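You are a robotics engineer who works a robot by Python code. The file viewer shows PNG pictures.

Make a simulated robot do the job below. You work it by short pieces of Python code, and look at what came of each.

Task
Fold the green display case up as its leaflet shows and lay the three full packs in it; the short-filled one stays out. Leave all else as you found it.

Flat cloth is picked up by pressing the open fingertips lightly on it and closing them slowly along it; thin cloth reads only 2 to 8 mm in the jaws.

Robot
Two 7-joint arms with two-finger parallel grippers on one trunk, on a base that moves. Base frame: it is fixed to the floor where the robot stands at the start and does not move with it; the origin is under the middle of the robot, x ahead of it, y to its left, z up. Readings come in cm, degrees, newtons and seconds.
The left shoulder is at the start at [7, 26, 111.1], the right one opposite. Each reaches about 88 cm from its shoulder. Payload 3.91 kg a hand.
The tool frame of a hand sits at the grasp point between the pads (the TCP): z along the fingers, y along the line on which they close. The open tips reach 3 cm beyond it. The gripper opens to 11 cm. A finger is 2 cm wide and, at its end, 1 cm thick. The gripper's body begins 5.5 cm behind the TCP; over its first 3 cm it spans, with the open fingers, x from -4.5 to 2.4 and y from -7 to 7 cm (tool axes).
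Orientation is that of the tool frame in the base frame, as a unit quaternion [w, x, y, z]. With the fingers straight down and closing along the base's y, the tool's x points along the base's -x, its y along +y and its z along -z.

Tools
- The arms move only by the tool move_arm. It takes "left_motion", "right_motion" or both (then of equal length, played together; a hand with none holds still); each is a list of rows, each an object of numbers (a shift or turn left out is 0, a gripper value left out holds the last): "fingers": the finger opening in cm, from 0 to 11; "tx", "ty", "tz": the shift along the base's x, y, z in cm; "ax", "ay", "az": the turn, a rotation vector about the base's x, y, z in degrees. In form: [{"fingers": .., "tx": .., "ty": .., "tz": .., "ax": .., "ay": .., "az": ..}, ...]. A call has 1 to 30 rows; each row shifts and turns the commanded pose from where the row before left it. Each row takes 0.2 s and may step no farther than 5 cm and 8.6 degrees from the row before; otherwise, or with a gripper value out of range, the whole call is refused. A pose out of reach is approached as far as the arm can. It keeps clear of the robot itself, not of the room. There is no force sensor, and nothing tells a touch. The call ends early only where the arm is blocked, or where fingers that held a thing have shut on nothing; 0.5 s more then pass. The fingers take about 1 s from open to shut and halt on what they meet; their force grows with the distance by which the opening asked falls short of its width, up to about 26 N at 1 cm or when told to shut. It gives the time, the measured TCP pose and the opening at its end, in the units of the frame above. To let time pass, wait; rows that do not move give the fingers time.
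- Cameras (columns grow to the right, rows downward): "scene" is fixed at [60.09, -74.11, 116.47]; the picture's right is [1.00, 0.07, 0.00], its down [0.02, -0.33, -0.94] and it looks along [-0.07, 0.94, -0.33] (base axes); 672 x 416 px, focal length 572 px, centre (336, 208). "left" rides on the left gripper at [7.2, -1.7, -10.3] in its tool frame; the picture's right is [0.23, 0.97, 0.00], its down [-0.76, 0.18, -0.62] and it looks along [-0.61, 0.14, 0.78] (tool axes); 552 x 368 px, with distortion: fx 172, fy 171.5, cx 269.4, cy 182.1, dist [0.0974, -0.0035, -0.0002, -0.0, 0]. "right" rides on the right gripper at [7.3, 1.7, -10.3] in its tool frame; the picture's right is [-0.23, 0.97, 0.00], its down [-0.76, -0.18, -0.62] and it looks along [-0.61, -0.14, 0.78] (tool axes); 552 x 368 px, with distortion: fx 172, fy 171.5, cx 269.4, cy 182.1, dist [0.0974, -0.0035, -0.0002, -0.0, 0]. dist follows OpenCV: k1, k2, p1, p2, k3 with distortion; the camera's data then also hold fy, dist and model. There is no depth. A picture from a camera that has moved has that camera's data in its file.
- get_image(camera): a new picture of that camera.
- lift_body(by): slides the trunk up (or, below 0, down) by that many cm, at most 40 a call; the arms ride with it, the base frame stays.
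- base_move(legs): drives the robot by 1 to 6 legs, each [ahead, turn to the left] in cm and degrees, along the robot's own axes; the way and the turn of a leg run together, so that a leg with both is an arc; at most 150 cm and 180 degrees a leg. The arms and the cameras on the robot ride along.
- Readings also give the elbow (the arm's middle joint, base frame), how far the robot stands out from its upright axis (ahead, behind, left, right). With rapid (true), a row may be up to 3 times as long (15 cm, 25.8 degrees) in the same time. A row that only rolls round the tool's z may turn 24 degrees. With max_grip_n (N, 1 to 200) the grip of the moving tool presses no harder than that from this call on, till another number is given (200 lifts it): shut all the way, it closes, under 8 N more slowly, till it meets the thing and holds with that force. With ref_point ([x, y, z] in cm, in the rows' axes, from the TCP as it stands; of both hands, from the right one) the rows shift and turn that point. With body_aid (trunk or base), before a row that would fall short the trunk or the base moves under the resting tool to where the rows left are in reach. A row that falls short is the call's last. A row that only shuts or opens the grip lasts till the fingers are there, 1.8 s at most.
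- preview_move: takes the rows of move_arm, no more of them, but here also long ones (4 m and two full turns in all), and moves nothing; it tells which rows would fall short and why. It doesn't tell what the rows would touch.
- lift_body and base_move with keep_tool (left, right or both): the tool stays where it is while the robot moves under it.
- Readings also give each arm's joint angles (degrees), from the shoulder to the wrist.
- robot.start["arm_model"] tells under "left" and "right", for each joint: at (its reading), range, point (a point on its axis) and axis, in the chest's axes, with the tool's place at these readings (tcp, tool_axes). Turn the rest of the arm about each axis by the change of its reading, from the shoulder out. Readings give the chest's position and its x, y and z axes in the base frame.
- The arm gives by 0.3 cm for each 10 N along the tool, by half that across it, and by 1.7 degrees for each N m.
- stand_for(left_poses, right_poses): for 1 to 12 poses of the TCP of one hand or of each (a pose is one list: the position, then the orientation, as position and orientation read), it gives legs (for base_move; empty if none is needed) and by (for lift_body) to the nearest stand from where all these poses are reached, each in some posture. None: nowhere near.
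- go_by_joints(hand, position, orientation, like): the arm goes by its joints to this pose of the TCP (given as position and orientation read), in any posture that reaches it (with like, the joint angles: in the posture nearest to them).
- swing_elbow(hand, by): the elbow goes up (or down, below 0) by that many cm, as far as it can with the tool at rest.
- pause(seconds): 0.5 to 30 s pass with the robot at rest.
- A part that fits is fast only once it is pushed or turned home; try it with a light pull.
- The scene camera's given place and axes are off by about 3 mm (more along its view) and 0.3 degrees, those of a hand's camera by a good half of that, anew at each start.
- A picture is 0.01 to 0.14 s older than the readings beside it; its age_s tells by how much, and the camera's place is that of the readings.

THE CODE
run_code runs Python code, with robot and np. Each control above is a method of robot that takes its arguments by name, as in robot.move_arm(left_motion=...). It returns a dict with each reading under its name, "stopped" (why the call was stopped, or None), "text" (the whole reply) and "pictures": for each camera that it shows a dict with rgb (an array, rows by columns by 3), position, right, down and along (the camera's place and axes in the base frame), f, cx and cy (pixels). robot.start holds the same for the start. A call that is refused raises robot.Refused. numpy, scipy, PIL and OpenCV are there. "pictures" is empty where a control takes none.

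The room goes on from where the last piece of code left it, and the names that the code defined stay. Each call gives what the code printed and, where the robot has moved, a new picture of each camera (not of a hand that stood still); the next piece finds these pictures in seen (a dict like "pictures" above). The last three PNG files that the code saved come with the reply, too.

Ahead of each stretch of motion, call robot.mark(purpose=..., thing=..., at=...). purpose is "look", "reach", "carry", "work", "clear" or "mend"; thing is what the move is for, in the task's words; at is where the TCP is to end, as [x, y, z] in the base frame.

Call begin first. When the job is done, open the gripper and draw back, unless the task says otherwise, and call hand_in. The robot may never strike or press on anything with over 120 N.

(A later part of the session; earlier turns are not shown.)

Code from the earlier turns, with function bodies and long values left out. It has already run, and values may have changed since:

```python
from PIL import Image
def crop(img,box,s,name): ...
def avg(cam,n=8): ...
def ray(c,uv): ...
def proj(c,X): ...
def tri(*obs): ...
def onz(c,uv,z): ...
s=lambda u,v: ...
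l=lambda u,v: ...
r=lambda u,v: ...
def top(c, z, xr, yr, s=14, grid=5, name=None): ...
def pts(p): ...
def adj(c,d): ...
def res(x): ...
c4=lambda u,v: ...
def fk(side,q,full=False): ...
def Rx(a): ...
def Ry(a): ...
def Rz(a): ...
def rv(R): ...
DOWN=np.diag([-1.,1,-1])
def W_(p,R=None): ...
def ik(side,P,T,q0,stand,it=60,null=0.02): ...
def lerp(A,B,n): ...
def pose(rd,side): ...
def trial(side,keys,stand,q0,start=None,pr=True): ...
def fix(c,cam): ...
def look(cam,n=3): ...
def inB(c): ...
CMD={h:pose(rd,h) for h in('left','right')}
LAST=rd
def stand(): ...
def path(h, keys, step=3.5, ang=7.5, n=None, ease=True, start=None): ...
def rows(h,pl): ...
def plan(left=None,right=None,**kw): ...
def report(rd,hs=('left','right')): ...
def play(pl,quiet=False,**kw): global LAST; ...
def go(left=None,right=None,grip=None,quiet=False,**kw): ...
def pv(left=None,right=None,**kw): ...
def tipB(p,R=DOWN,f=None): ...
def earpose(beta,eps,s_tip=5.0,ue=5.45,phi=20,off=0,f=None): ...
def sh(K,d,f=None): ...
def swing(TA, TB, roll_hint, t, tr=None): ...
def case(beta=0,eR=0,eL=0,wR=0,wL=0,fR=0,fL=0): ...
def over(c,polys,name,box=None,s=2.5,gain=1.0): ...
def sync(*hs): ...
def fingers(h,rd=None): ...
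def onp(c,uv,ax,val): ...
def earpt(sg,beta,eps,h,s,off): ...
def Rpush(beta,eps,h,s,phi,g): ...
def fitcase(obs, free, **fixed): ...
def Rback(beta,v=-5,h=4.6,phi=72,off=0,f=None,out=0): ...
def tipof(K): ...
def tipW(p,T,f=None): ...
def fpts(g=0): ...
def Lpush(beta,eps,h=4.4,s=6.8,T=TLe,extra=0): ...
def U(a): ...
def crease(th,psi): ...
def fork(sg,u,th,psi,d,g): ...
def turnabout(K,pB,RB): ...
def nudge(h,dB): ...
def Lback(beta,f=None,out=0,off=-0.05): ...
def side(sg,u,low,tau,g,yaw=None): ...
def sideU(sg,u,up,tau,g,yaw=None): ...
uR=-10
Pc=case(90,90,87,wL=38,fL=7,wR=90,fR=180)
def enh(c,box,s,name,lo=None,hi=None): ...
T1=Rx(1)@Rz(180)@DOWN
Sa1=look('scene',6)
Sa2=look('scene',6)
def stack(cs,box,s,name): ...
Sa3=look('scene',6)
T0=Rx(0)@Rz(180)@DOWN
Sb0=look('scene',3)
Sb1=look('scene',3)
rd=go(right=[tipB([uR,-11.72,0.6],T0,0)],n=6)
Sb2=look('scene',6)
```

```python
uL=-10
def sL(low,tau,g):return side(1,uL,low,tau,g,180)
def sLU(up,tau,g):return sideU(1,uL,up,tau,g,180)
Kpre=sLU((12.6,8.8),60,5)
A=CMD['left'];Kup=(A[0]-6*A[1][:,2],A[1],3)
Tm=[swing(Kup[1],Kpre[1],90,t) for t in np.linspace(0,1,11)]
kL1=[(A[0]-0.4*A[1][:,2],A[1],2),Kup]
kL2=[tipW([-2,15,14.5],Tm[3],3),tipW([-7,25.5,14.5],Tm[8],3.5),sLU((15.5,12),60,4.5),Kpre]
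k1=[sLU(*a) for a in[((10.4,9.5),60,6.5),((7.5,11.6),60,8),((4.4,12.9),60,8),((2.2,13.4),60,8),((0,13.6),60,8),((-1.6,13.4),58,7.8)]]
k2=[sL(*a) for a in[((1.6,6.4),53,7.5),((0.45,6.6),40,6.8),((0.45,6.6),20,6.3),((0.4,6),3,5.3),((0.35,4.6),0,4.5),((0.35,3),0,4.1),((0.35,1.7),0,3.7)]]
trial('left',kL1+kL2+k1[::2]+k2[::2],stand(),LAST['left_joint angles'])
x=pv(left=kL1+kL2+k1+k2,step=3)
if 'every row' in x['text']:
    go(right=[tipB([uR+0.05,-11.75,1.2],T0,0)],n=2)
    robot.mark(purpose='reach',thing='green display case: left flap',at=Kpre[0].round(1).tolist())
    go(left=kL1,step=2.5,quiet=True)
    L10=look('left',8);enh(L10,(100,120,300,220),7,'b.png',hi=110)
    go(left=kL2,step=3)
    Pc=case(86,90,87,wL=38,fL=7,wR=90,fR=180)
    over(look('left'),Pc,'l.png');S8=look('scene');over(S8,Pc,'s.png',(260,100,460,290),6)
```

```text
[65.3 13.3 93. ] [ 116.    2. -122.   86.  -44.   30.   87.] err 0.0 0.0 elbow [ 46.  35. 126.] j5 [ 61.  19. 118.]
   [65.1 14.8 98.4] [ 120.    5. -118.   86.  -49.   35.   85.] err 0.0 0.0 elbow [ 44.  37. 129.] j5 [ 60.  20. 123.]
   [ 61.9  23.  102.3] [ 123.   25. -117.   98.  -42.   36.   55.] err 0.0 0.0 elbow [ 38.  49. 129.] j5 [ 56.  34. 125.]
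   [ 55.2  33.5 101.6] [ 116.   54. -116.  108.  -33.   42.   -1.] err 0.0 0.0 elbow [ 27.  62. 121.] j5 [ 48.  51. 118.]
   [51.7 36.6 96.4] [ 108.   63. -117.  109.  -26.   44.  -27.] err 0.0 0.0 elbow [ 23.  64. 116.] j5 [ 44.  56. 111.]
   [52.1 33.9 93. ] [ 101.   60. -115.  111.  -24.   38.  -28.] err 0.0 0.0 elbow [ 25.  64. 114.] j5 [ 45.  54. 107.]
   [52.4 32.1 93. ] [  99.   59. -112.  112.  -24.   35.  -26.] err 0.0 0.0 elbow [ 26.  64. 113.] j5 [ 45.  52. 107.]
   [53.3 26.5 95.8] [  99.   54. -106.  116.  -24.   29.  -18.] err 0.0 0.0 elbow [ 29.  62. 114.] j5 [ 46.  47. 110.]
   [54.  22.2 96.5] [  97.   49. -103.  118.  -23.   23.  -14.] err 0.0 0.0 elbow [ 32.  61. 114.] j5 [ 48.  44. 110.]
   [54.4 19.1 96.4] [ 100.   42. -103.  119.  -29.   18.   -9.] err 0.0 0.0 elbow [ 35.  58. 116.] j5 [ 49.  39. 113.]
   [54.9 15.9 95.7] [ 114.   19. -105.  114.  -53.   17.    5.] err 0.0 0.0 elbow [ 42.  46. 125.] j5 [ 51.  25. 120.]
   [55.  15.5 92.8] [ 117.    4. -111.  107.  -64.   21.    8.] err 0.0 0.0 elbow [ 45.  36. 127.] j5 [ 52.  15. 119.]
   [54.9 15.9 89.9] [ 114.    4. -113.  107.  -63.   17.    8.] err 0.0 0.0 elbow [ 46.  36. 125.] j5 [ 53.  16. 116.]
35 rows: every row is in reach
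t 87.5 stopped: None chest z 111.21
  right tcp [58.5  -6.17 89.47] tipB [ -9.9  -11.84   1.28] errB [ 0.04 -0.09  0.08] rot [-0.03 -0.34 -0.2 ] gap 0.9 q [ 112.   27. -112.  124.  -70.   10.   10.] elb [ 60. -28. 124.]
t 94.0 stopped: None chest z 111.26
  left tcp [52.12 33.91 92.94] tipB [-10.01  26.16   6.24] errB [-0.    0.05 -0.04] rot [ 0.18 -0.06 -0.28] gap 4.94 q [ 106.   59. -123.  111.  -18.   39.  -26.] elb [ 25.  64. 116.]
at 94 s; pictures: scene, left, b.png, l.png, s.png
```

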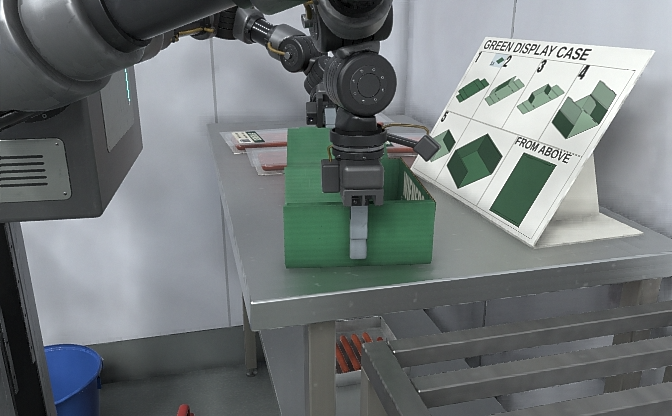

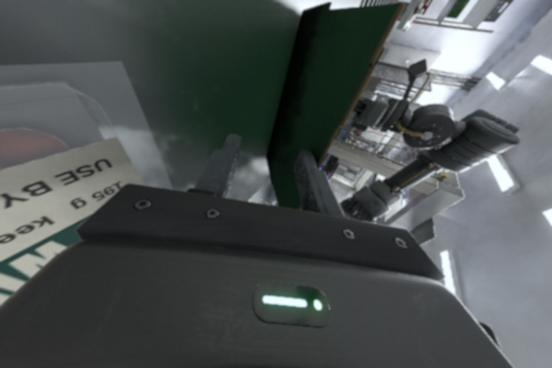

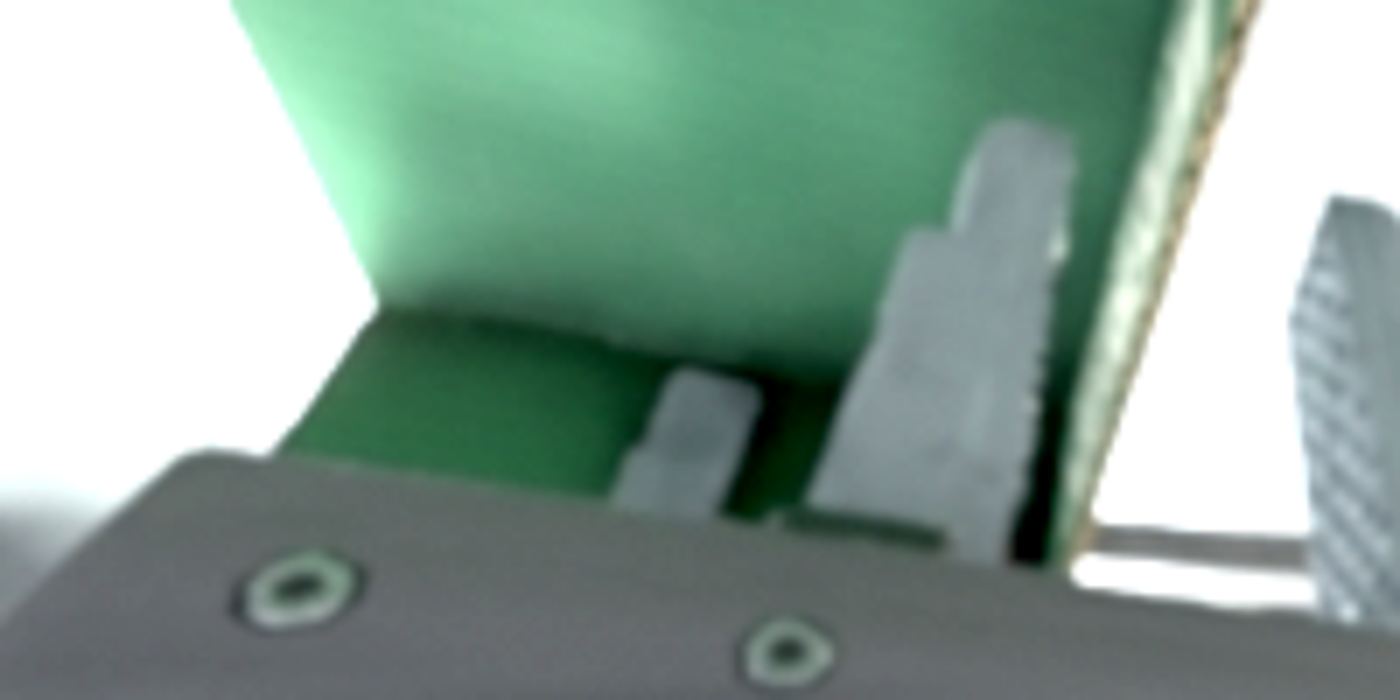

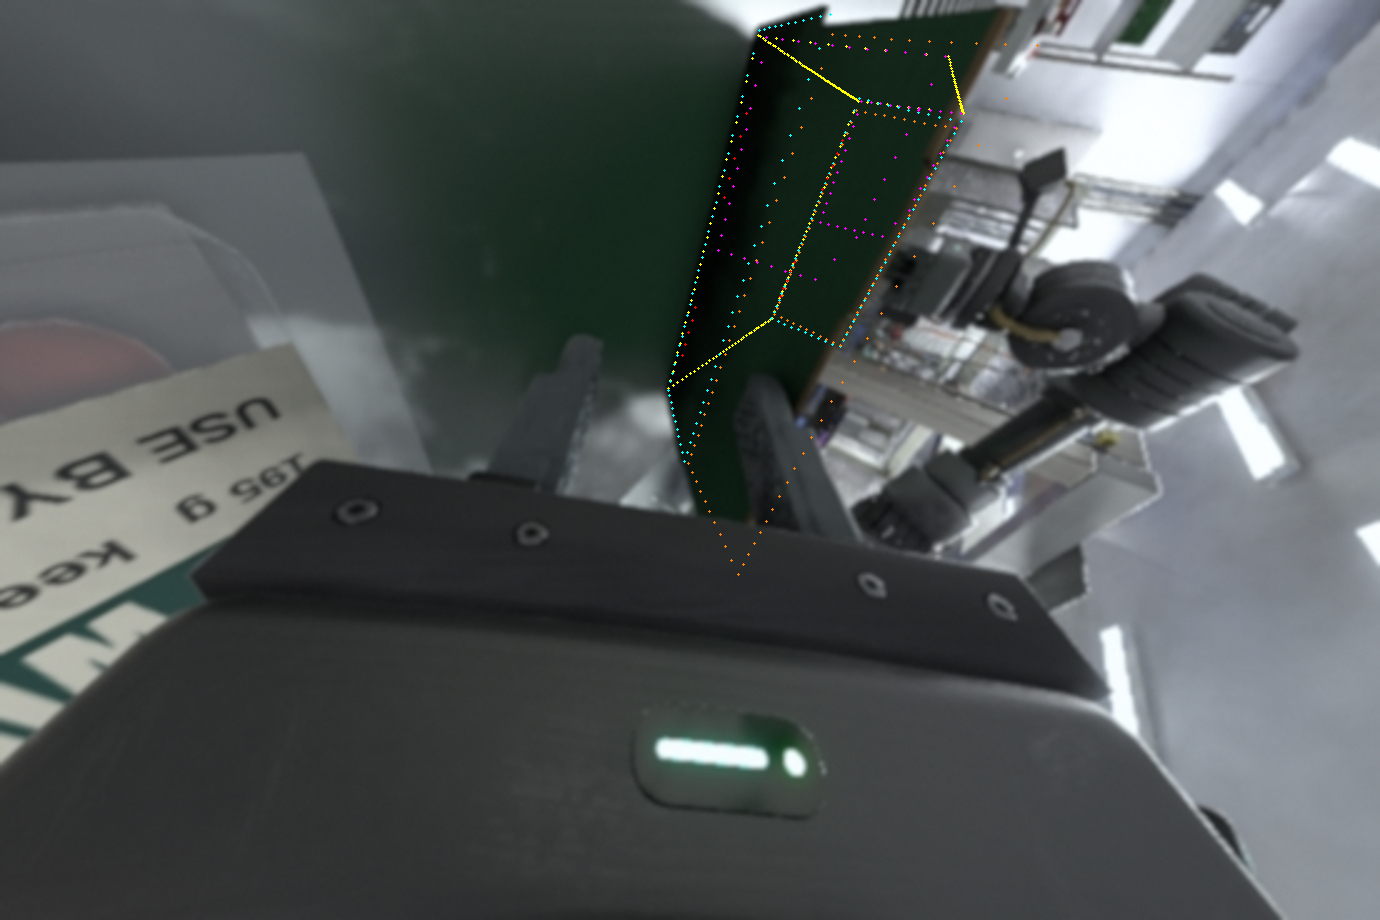

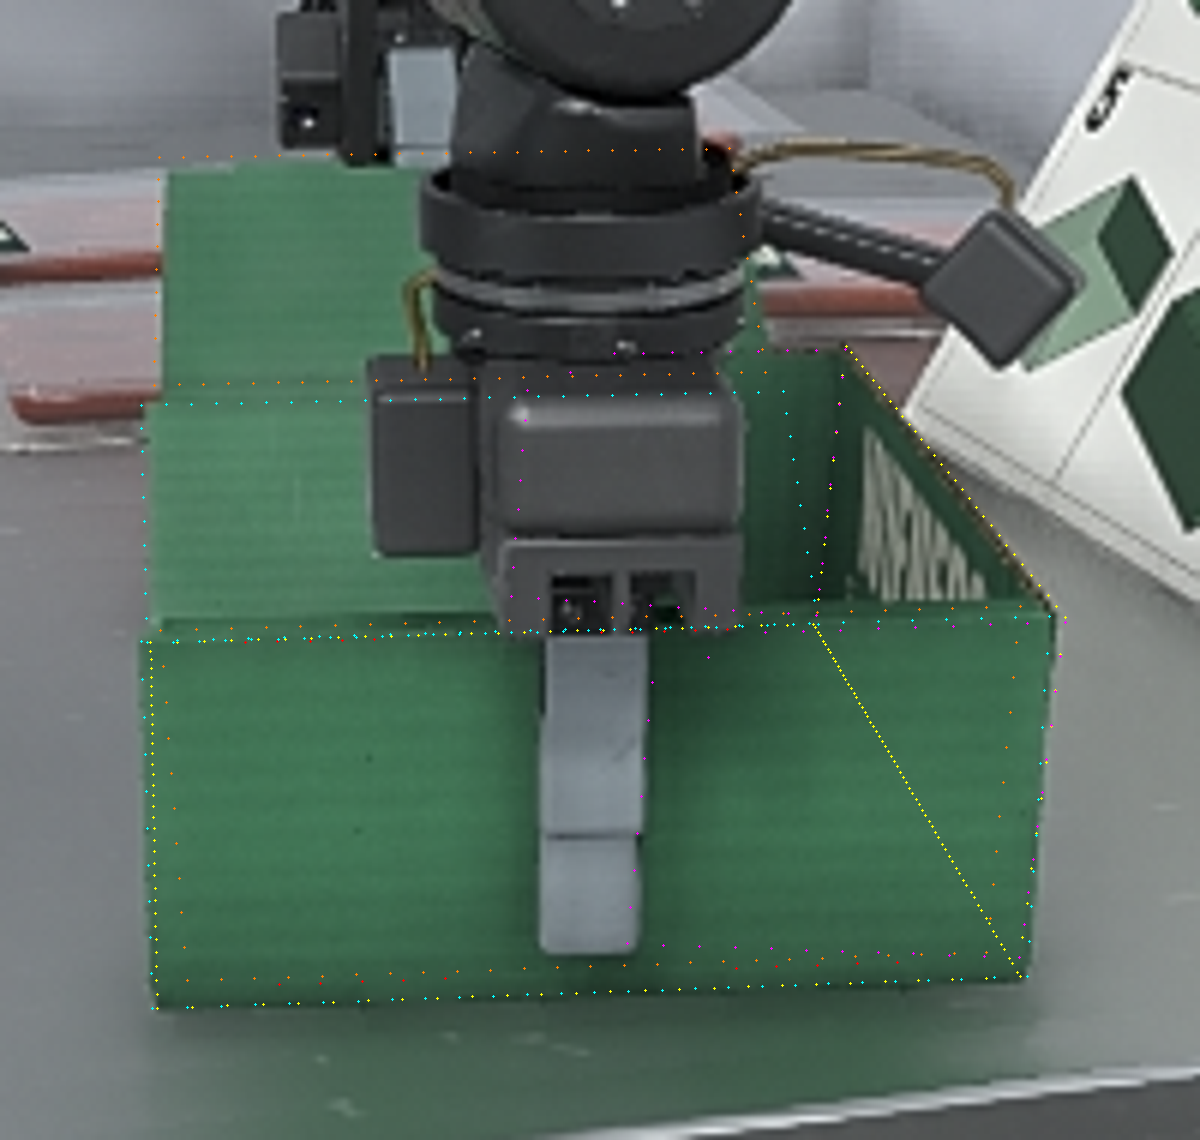

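```python
robot.mark(purpose='work',thing='green display case: left side wall up, roll its flap over',at=k2[2][0].round(1).tolist())
rd=go(left=k1+k2[:3],step=1.2,ang=6);report(rd,['right'])
Pc=case(87,90,90,wL=90,fL=92,wR=90,fR=180)
over(look('left'),Pc,'l.png',gain=1.3);over(look('right'),Pc,'r.png');S8=look('scene');over(S8,Pc,'s.png',(260,100,460,290),6)
```

```text
t 99.0 stopped: None chest z 111.13
  left tcp [54.84 15.96 95.69] tipB [-10.1    9.56   7.68] errB [-0.1   0.03  0.  ] rot [-0.09  0.05 -0.08] gap 6.29 q [ 122.   17. -118.  114.  -40.   20.    8.] elb [ 41.  44. 130.]
t 99.0 stopped: None chest z 111.13
  right tcp [58.52 -6.11 89.45] tipB [ -9.87 -11.77   1.26] errB [ 0.06 -0.03  0.06] rot [ 0.1  -0.24 -0.32] gap 0.9 q [ 112.   27. -112.  124.  -70.   10.   10.] elb [ 60. -29. 124.]
at 99 s; pictures: scene, left, l.png, r.png, s.png
```

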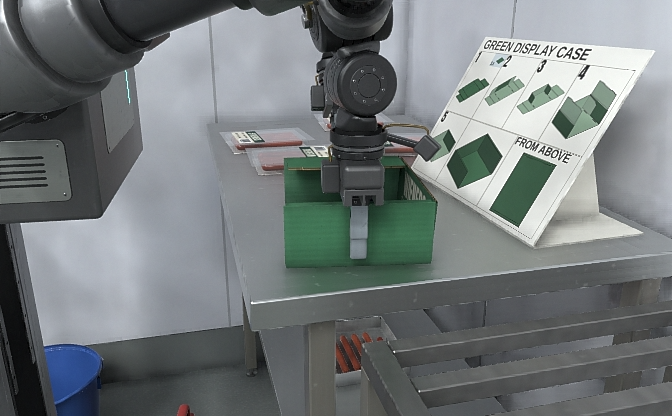

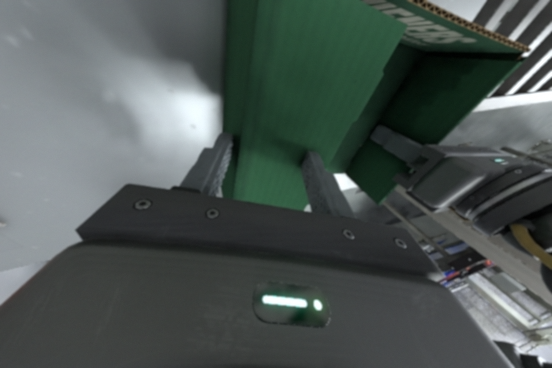

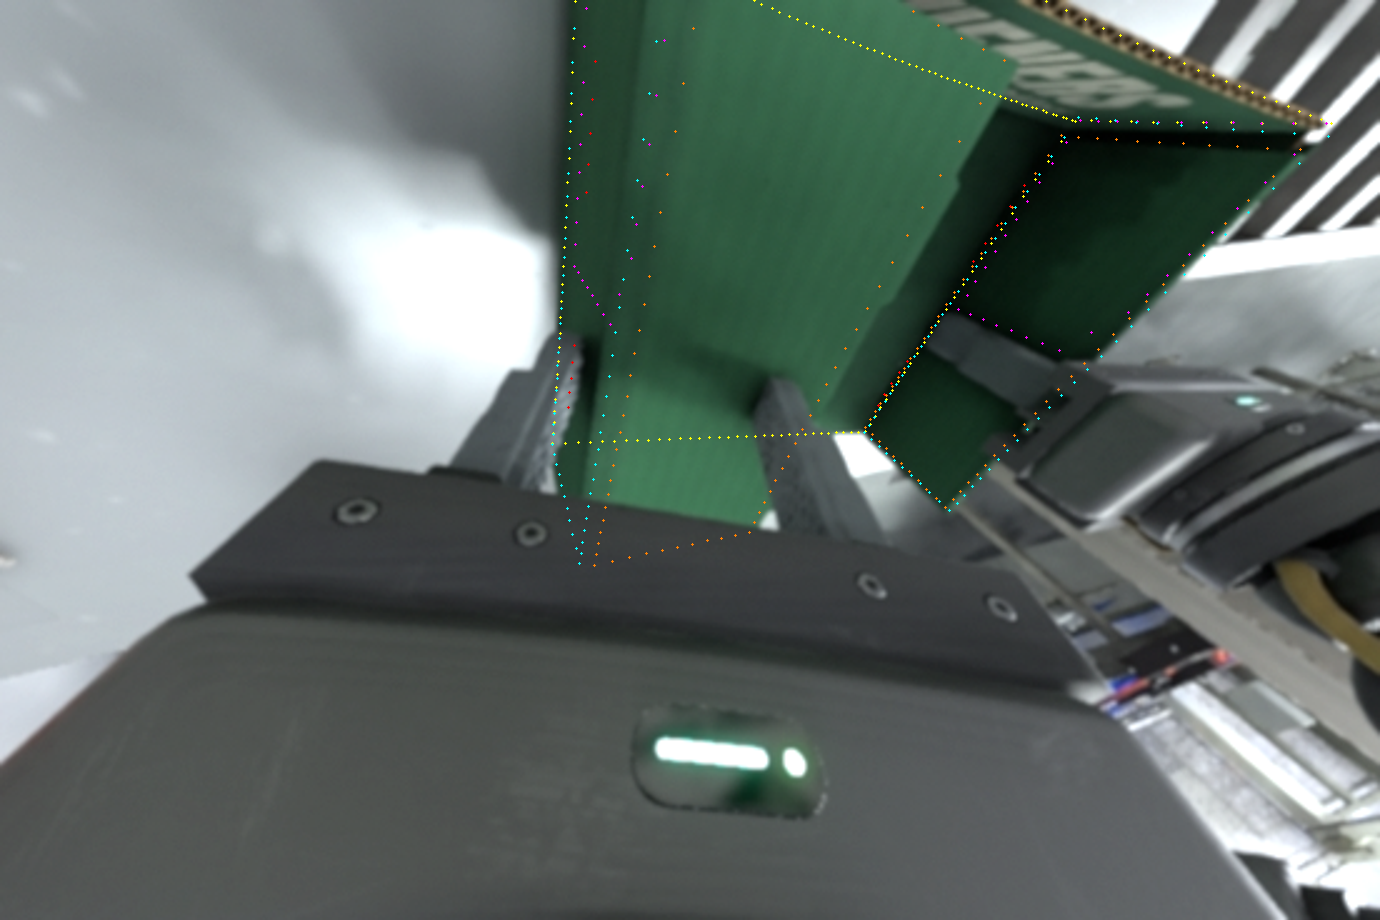

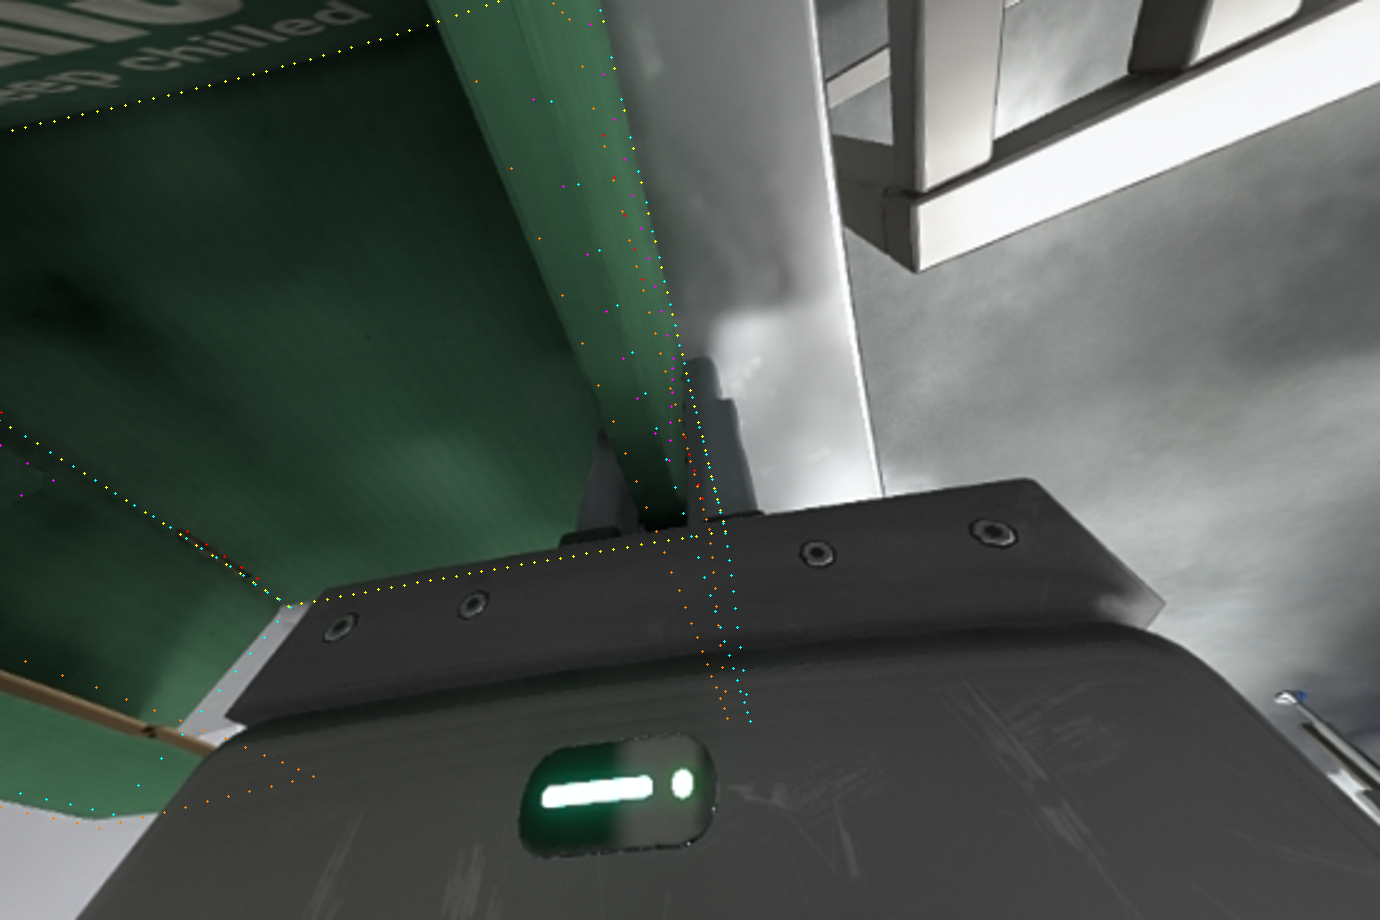

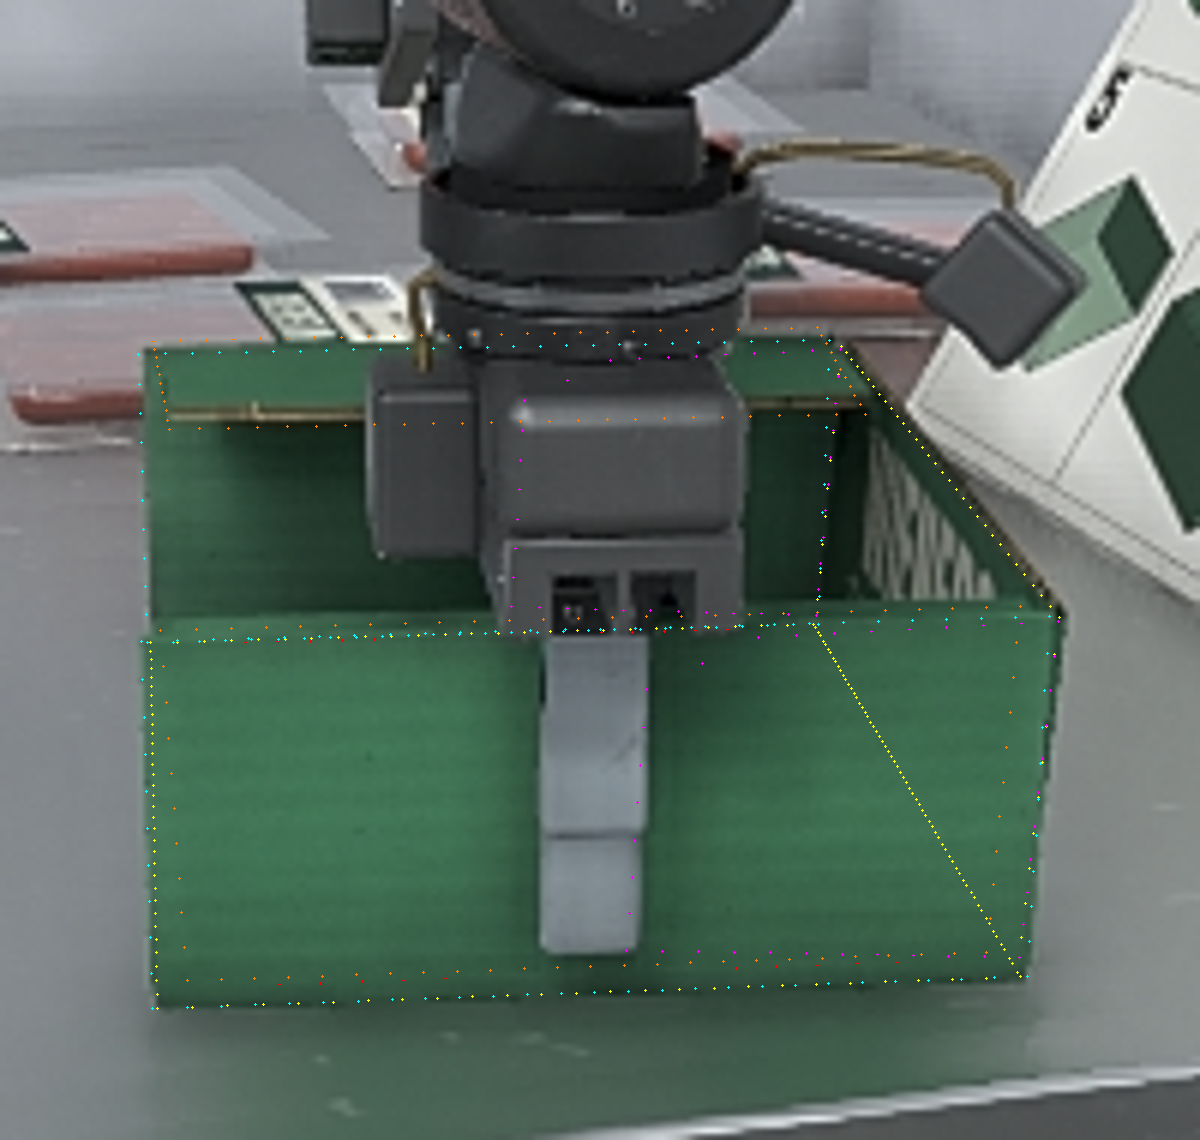

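```python
robot.mark(purpose='work',thing='green display case: roll the left flap in and press it home',at=tipB([uL,11.75,2.0],T0)[0].round(1).tolist())
rd=go(left=k2[3:],step=0.9,ang=6)
over(look('left',1),case(87,90,90,wL=90,fL=160,wR=90,fR=180),'l0.png',gain=1.3)
if np.linalg.norm(pose(rd,'left')[0]-CMD['left'][0])<0.4:
    rd=go(left=[sL((0.35,1.8),0,2.8),sL((0.3,1.9),0,1.9),sL((0.25,2.0),0,1.3),tipB([uL,11.72,2.0],T0,0)],n=7,grip=200);report(rd,['right'])
Pc=case(87,90,90,wL=90,fL=180,wR=90,fR=180)
Sc0=look('scene',5);over(look('right'),Pc,'r.png');over(Sc0,Pc,'s.png',(260,100,460,290),6)
```

```text
t 101.9 stopped: None chest z 111.17
  left tcp [54.93 15.92 90.  ] tipB [-10.02  10.54   1.81] errB [-0.02 -0.01  0.11] rot [0.01 0.11 0.14] gap 3.69 q [ 122.    0. -124.  108.  -49.   20.   11.] elb [ 45.  34. 129.]
t 104.2 stopped: None chest z 111.16
  left tcp [54.78 17.25 90.28] tipB [-9.95 11.88  2.09] errB [0.04 0.16 0.09] rot [ 0.11 -0.12 -0.2 ] gap 0.88 q [ 123.    1. -125.  110.  -48.   20.   11.] elb [ 45.  35. 130.]
t 104.2 stopped: None chest z 111.16
  right tcp [58.57 -5.99 89.54] tipB [ -9.81 -11.67   1.35] errB [0.13 0.08 0.15] rot [-0.01 -0.11 -0.43] gap 0.9 q [ 112.   27. -112.  124.  -70.   10.   10.] elb [ 60. -28. 123.]
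at 104 s; pictures: scene, left, l0.png, r.png, s.png
```

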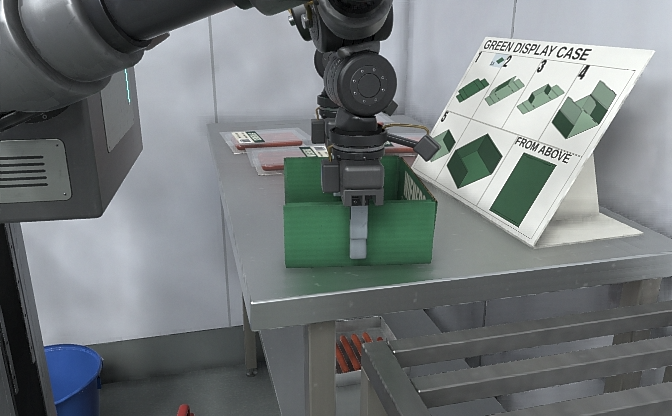

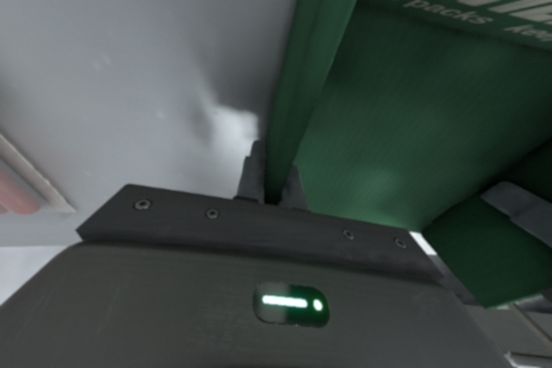

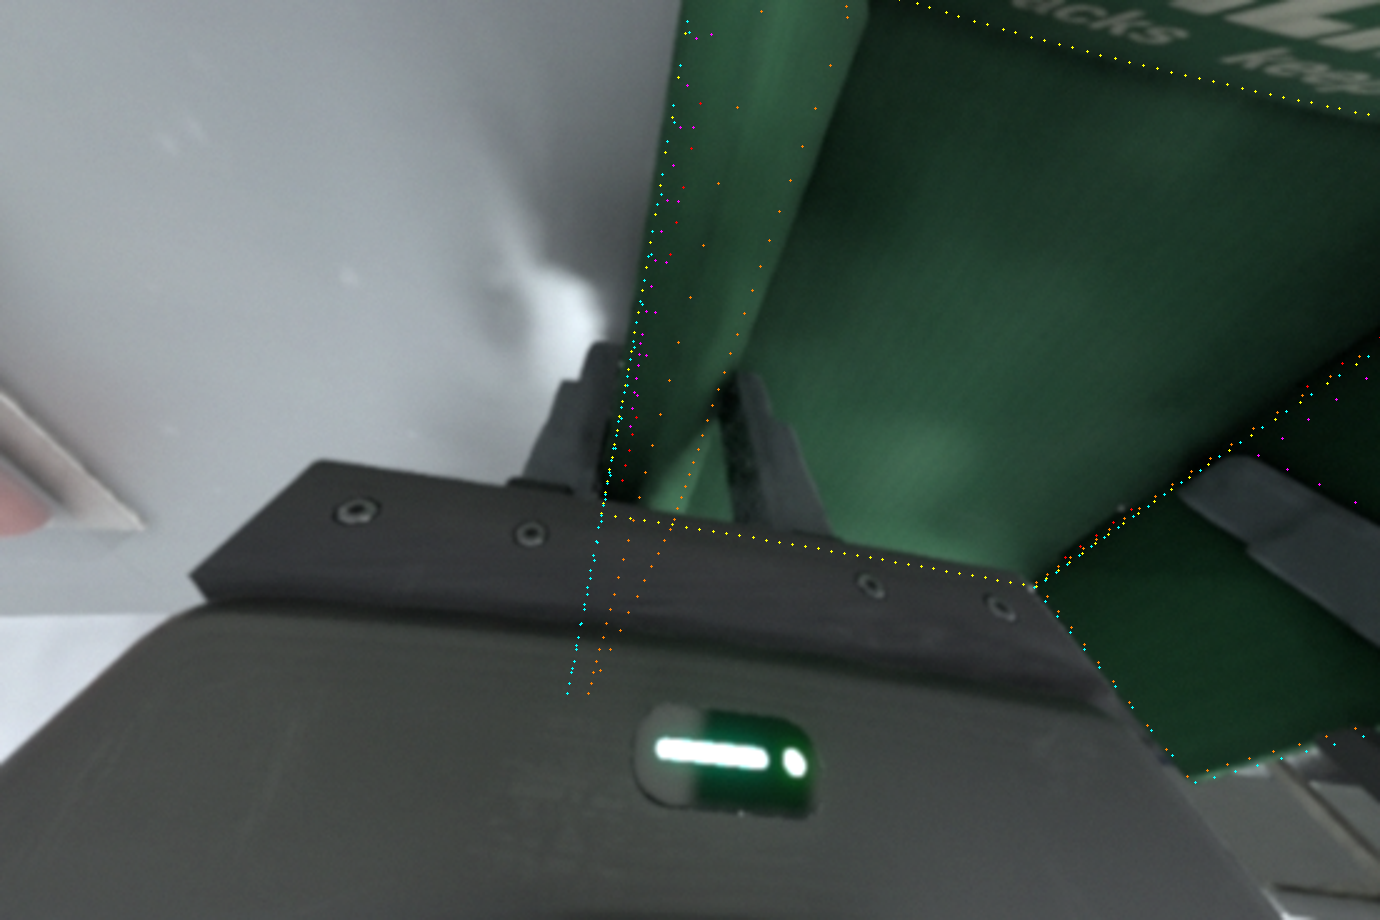

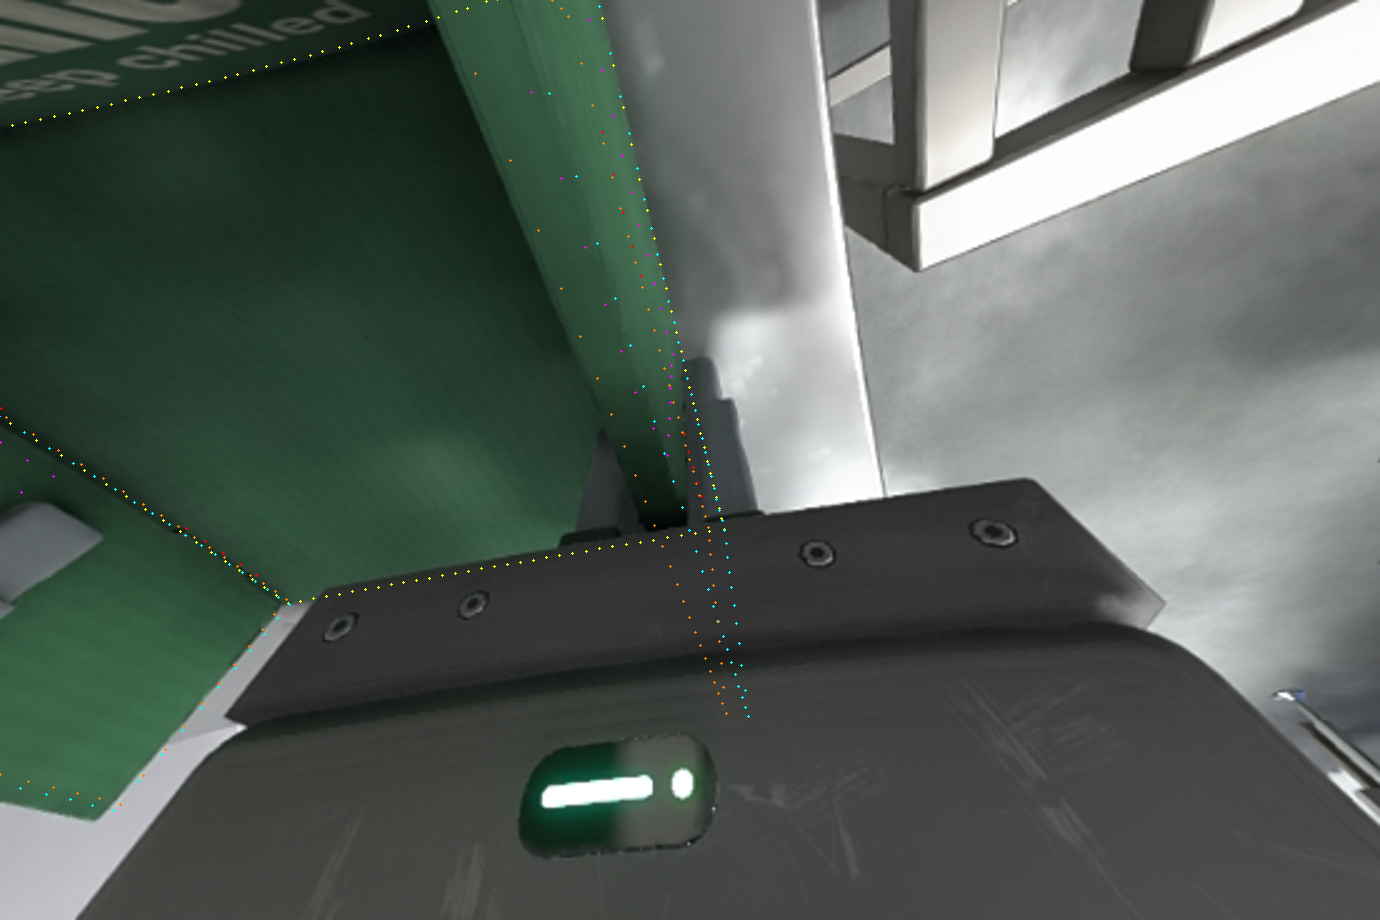

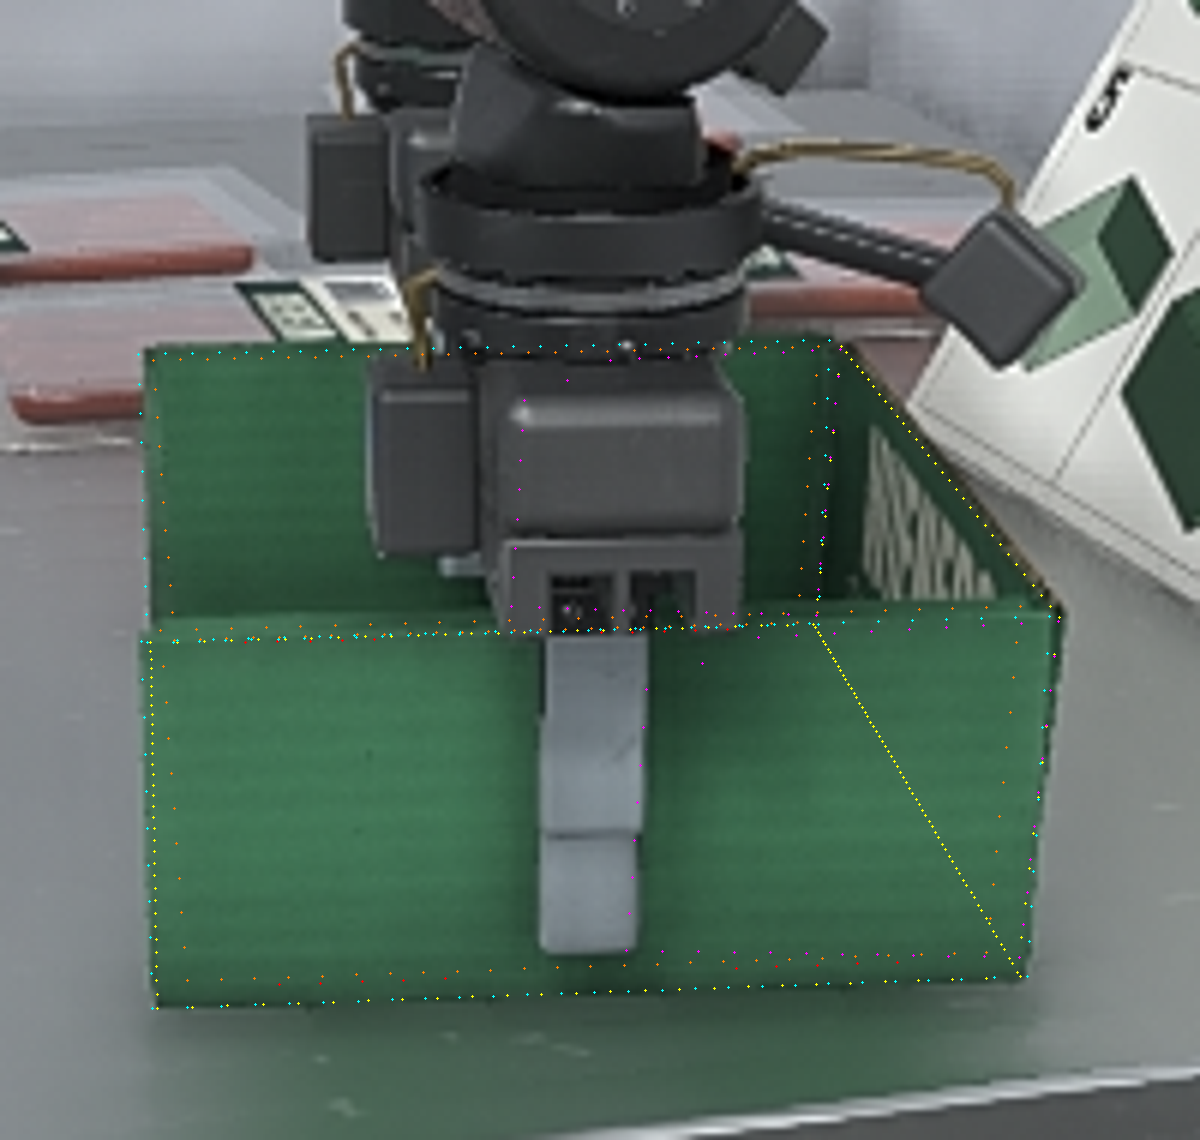

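```python
Rc0=look('right',6)
robot.mark(purpose='work',thing='green display case: press the left tabs home',at=tipB([uL,11.72,1.3],T0)[0].round(1).tolist())
rd=go(left=[tipB([uL,11.7,0.55],T0,0)],n=6,grip=20);report(rd,['right'])
Rc1=look('right',6);Sc1=look('scene',5)
def stackE(cs,box,s,name,hi=120):
    ims=[np.array(Image.fromarray((np.clip(c['rgb']/hi,0,1)**0.8*255).astype(np.uint8)).crop(box).resize(((box[2]-box[0])*s,(box[3]-box[1])*s),Image.BICUBIC)) for c in cs]
    Image.fromarray(np.hstack(ims)).save(name)
stackE([Rc0,Rc1],(0,160,130,340),6,'a.png');stack([Sc0,Sc1],(277,150,327,215),12,'b.png')
```

```text
t 105.6 stopped: None chest z 111.25
  left tcp [54.65 17.17 89.81] tipB [-10.07  11.84   1.62] errB [-0.1   0.12  1.07] rot [ 0.42 -0.49 -0.2 ] gap 0.94 q [ 122.    1. -125.  110.  -48.   20.   10.] elb [ 45.  35. 130.]
t 105.6 stopped: None chest z 111.25
  right tcp [58.55 -6.01 89.54] tipB [ -9.83 -11.69   1.35] errB [0.11 0.07 0.15] rot [-0.01 -0.11 -0.43] gap 0.9 q [ 112.   27. -112.  124.  -70.   10.   10.] elb [ 60. -28. 123.]
at 106 s; pictures: scene, left, a.png, b.png
```

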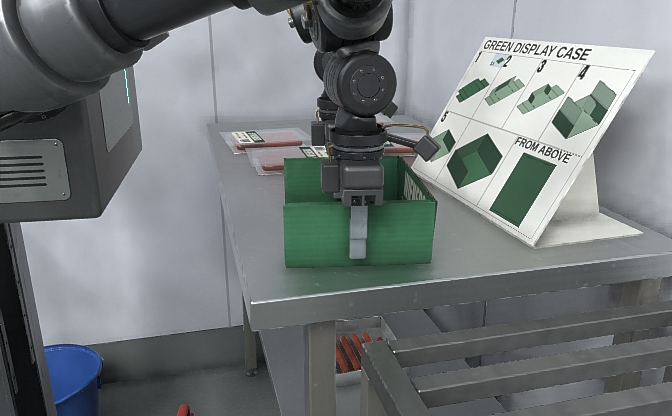

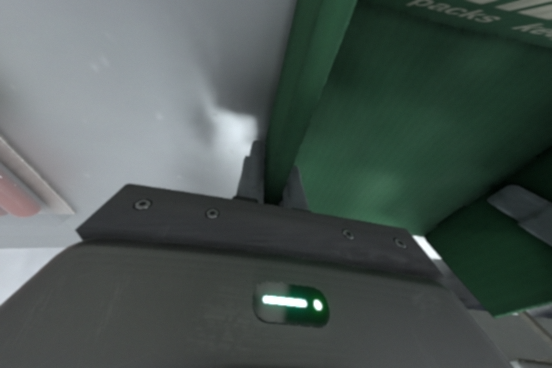

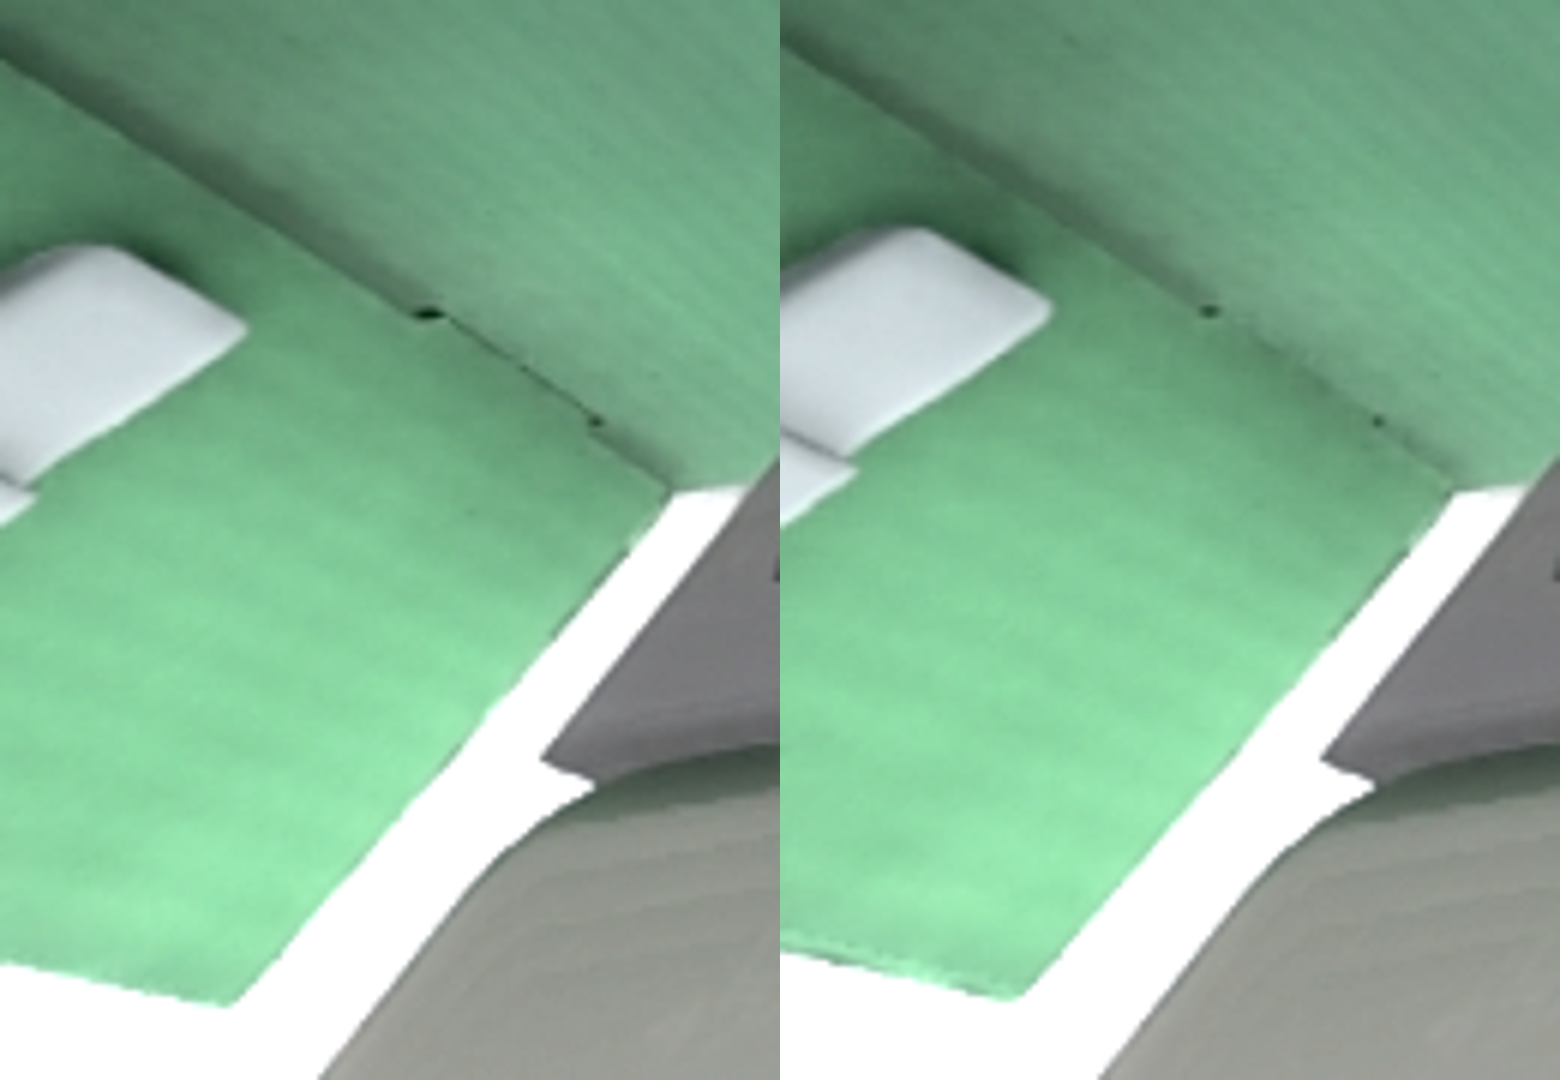

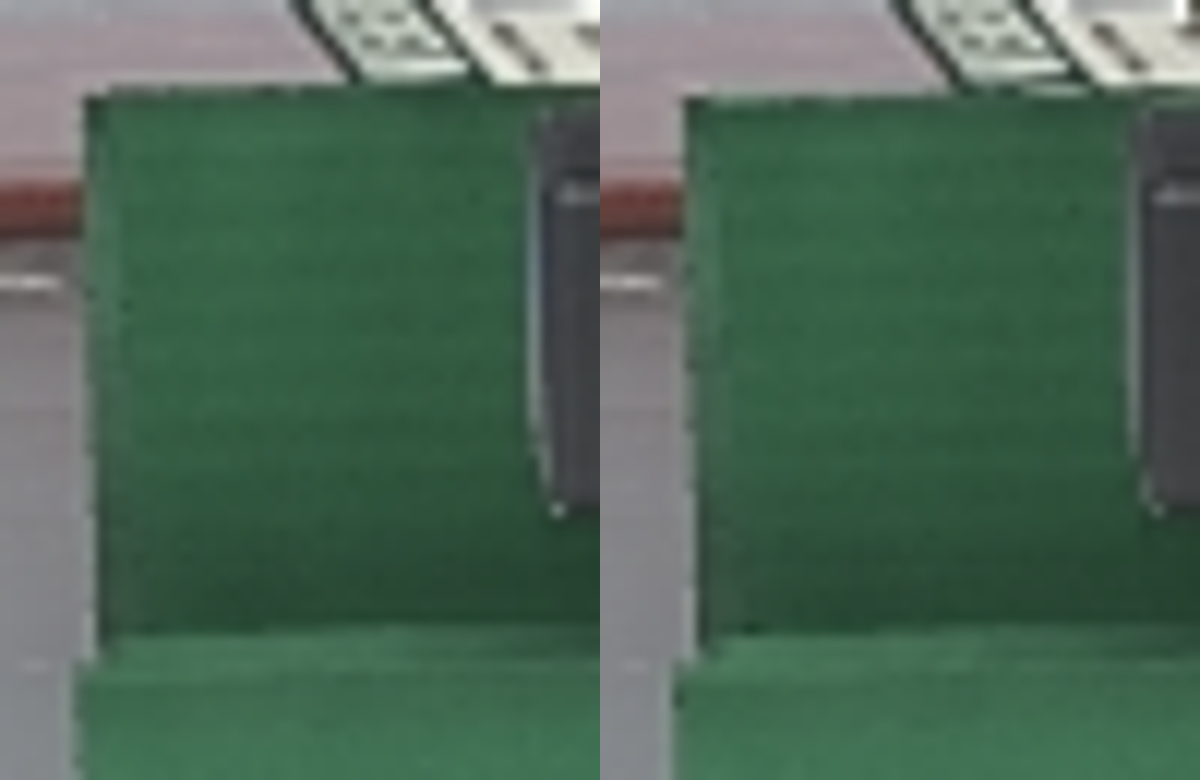

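```python
Lc1=look('left',8)
robot.mark(purpose='clear',thing='green display case',at=tipB([uL,11.75,1.7],T0)[0].round(1).tolist())
rd=go(left=[tipB([uL,11.72,1.45],T0,0),tipB([uL,11.72,1.55],T0,1.5),tipB([uL,11.7,1.7],T0,4)],right=[tipB([uR+0.05,-11.75,1.2],T0,0),tipB([uR+0.05,-11.75,1.2],T0,1.5),tipB([uR+0.05,-11.7,1.4],T0,4)],n=7)
Rc2=look('right',6);Sc2=look('scene',5);Lc2=look('left',8)
stackE([Rc1,Rc2],(0,160,130,340),6,'a.png');stack([Sc1,Sc2],(277,150,327,215),12,'b.png');stackE([Lc1,Lc2],(410,130,552,320),5,'c.png',hi=80)
```

```text
t 109.1 stopped: None chest z 111.21
  left tcp [54.79 17.02 89.9 ] tipB [-9.98 11.65  1.71] errB [ 0.02 -0.05  0.01] rot [ 0.    0.   -0.32] gap 3.98 q [ 122.    1. -125.  110.  -48.   20.   10.] elb [ 44.  34. 130.]
  right tcp [58.58 -5.97 89.6 ] tipB [ -9.8  -11.64   1.41] errB [0.15 0.05 0.01] rot [ 0.11 -0.12 -0.32] gap 4.0 q [ 112.   27. -112.  124.  -70.   10.   10.] elb [ 60. -29. 123.]
at 109 s; pictures: scene, right, left, a.png, b.png, c.png
```

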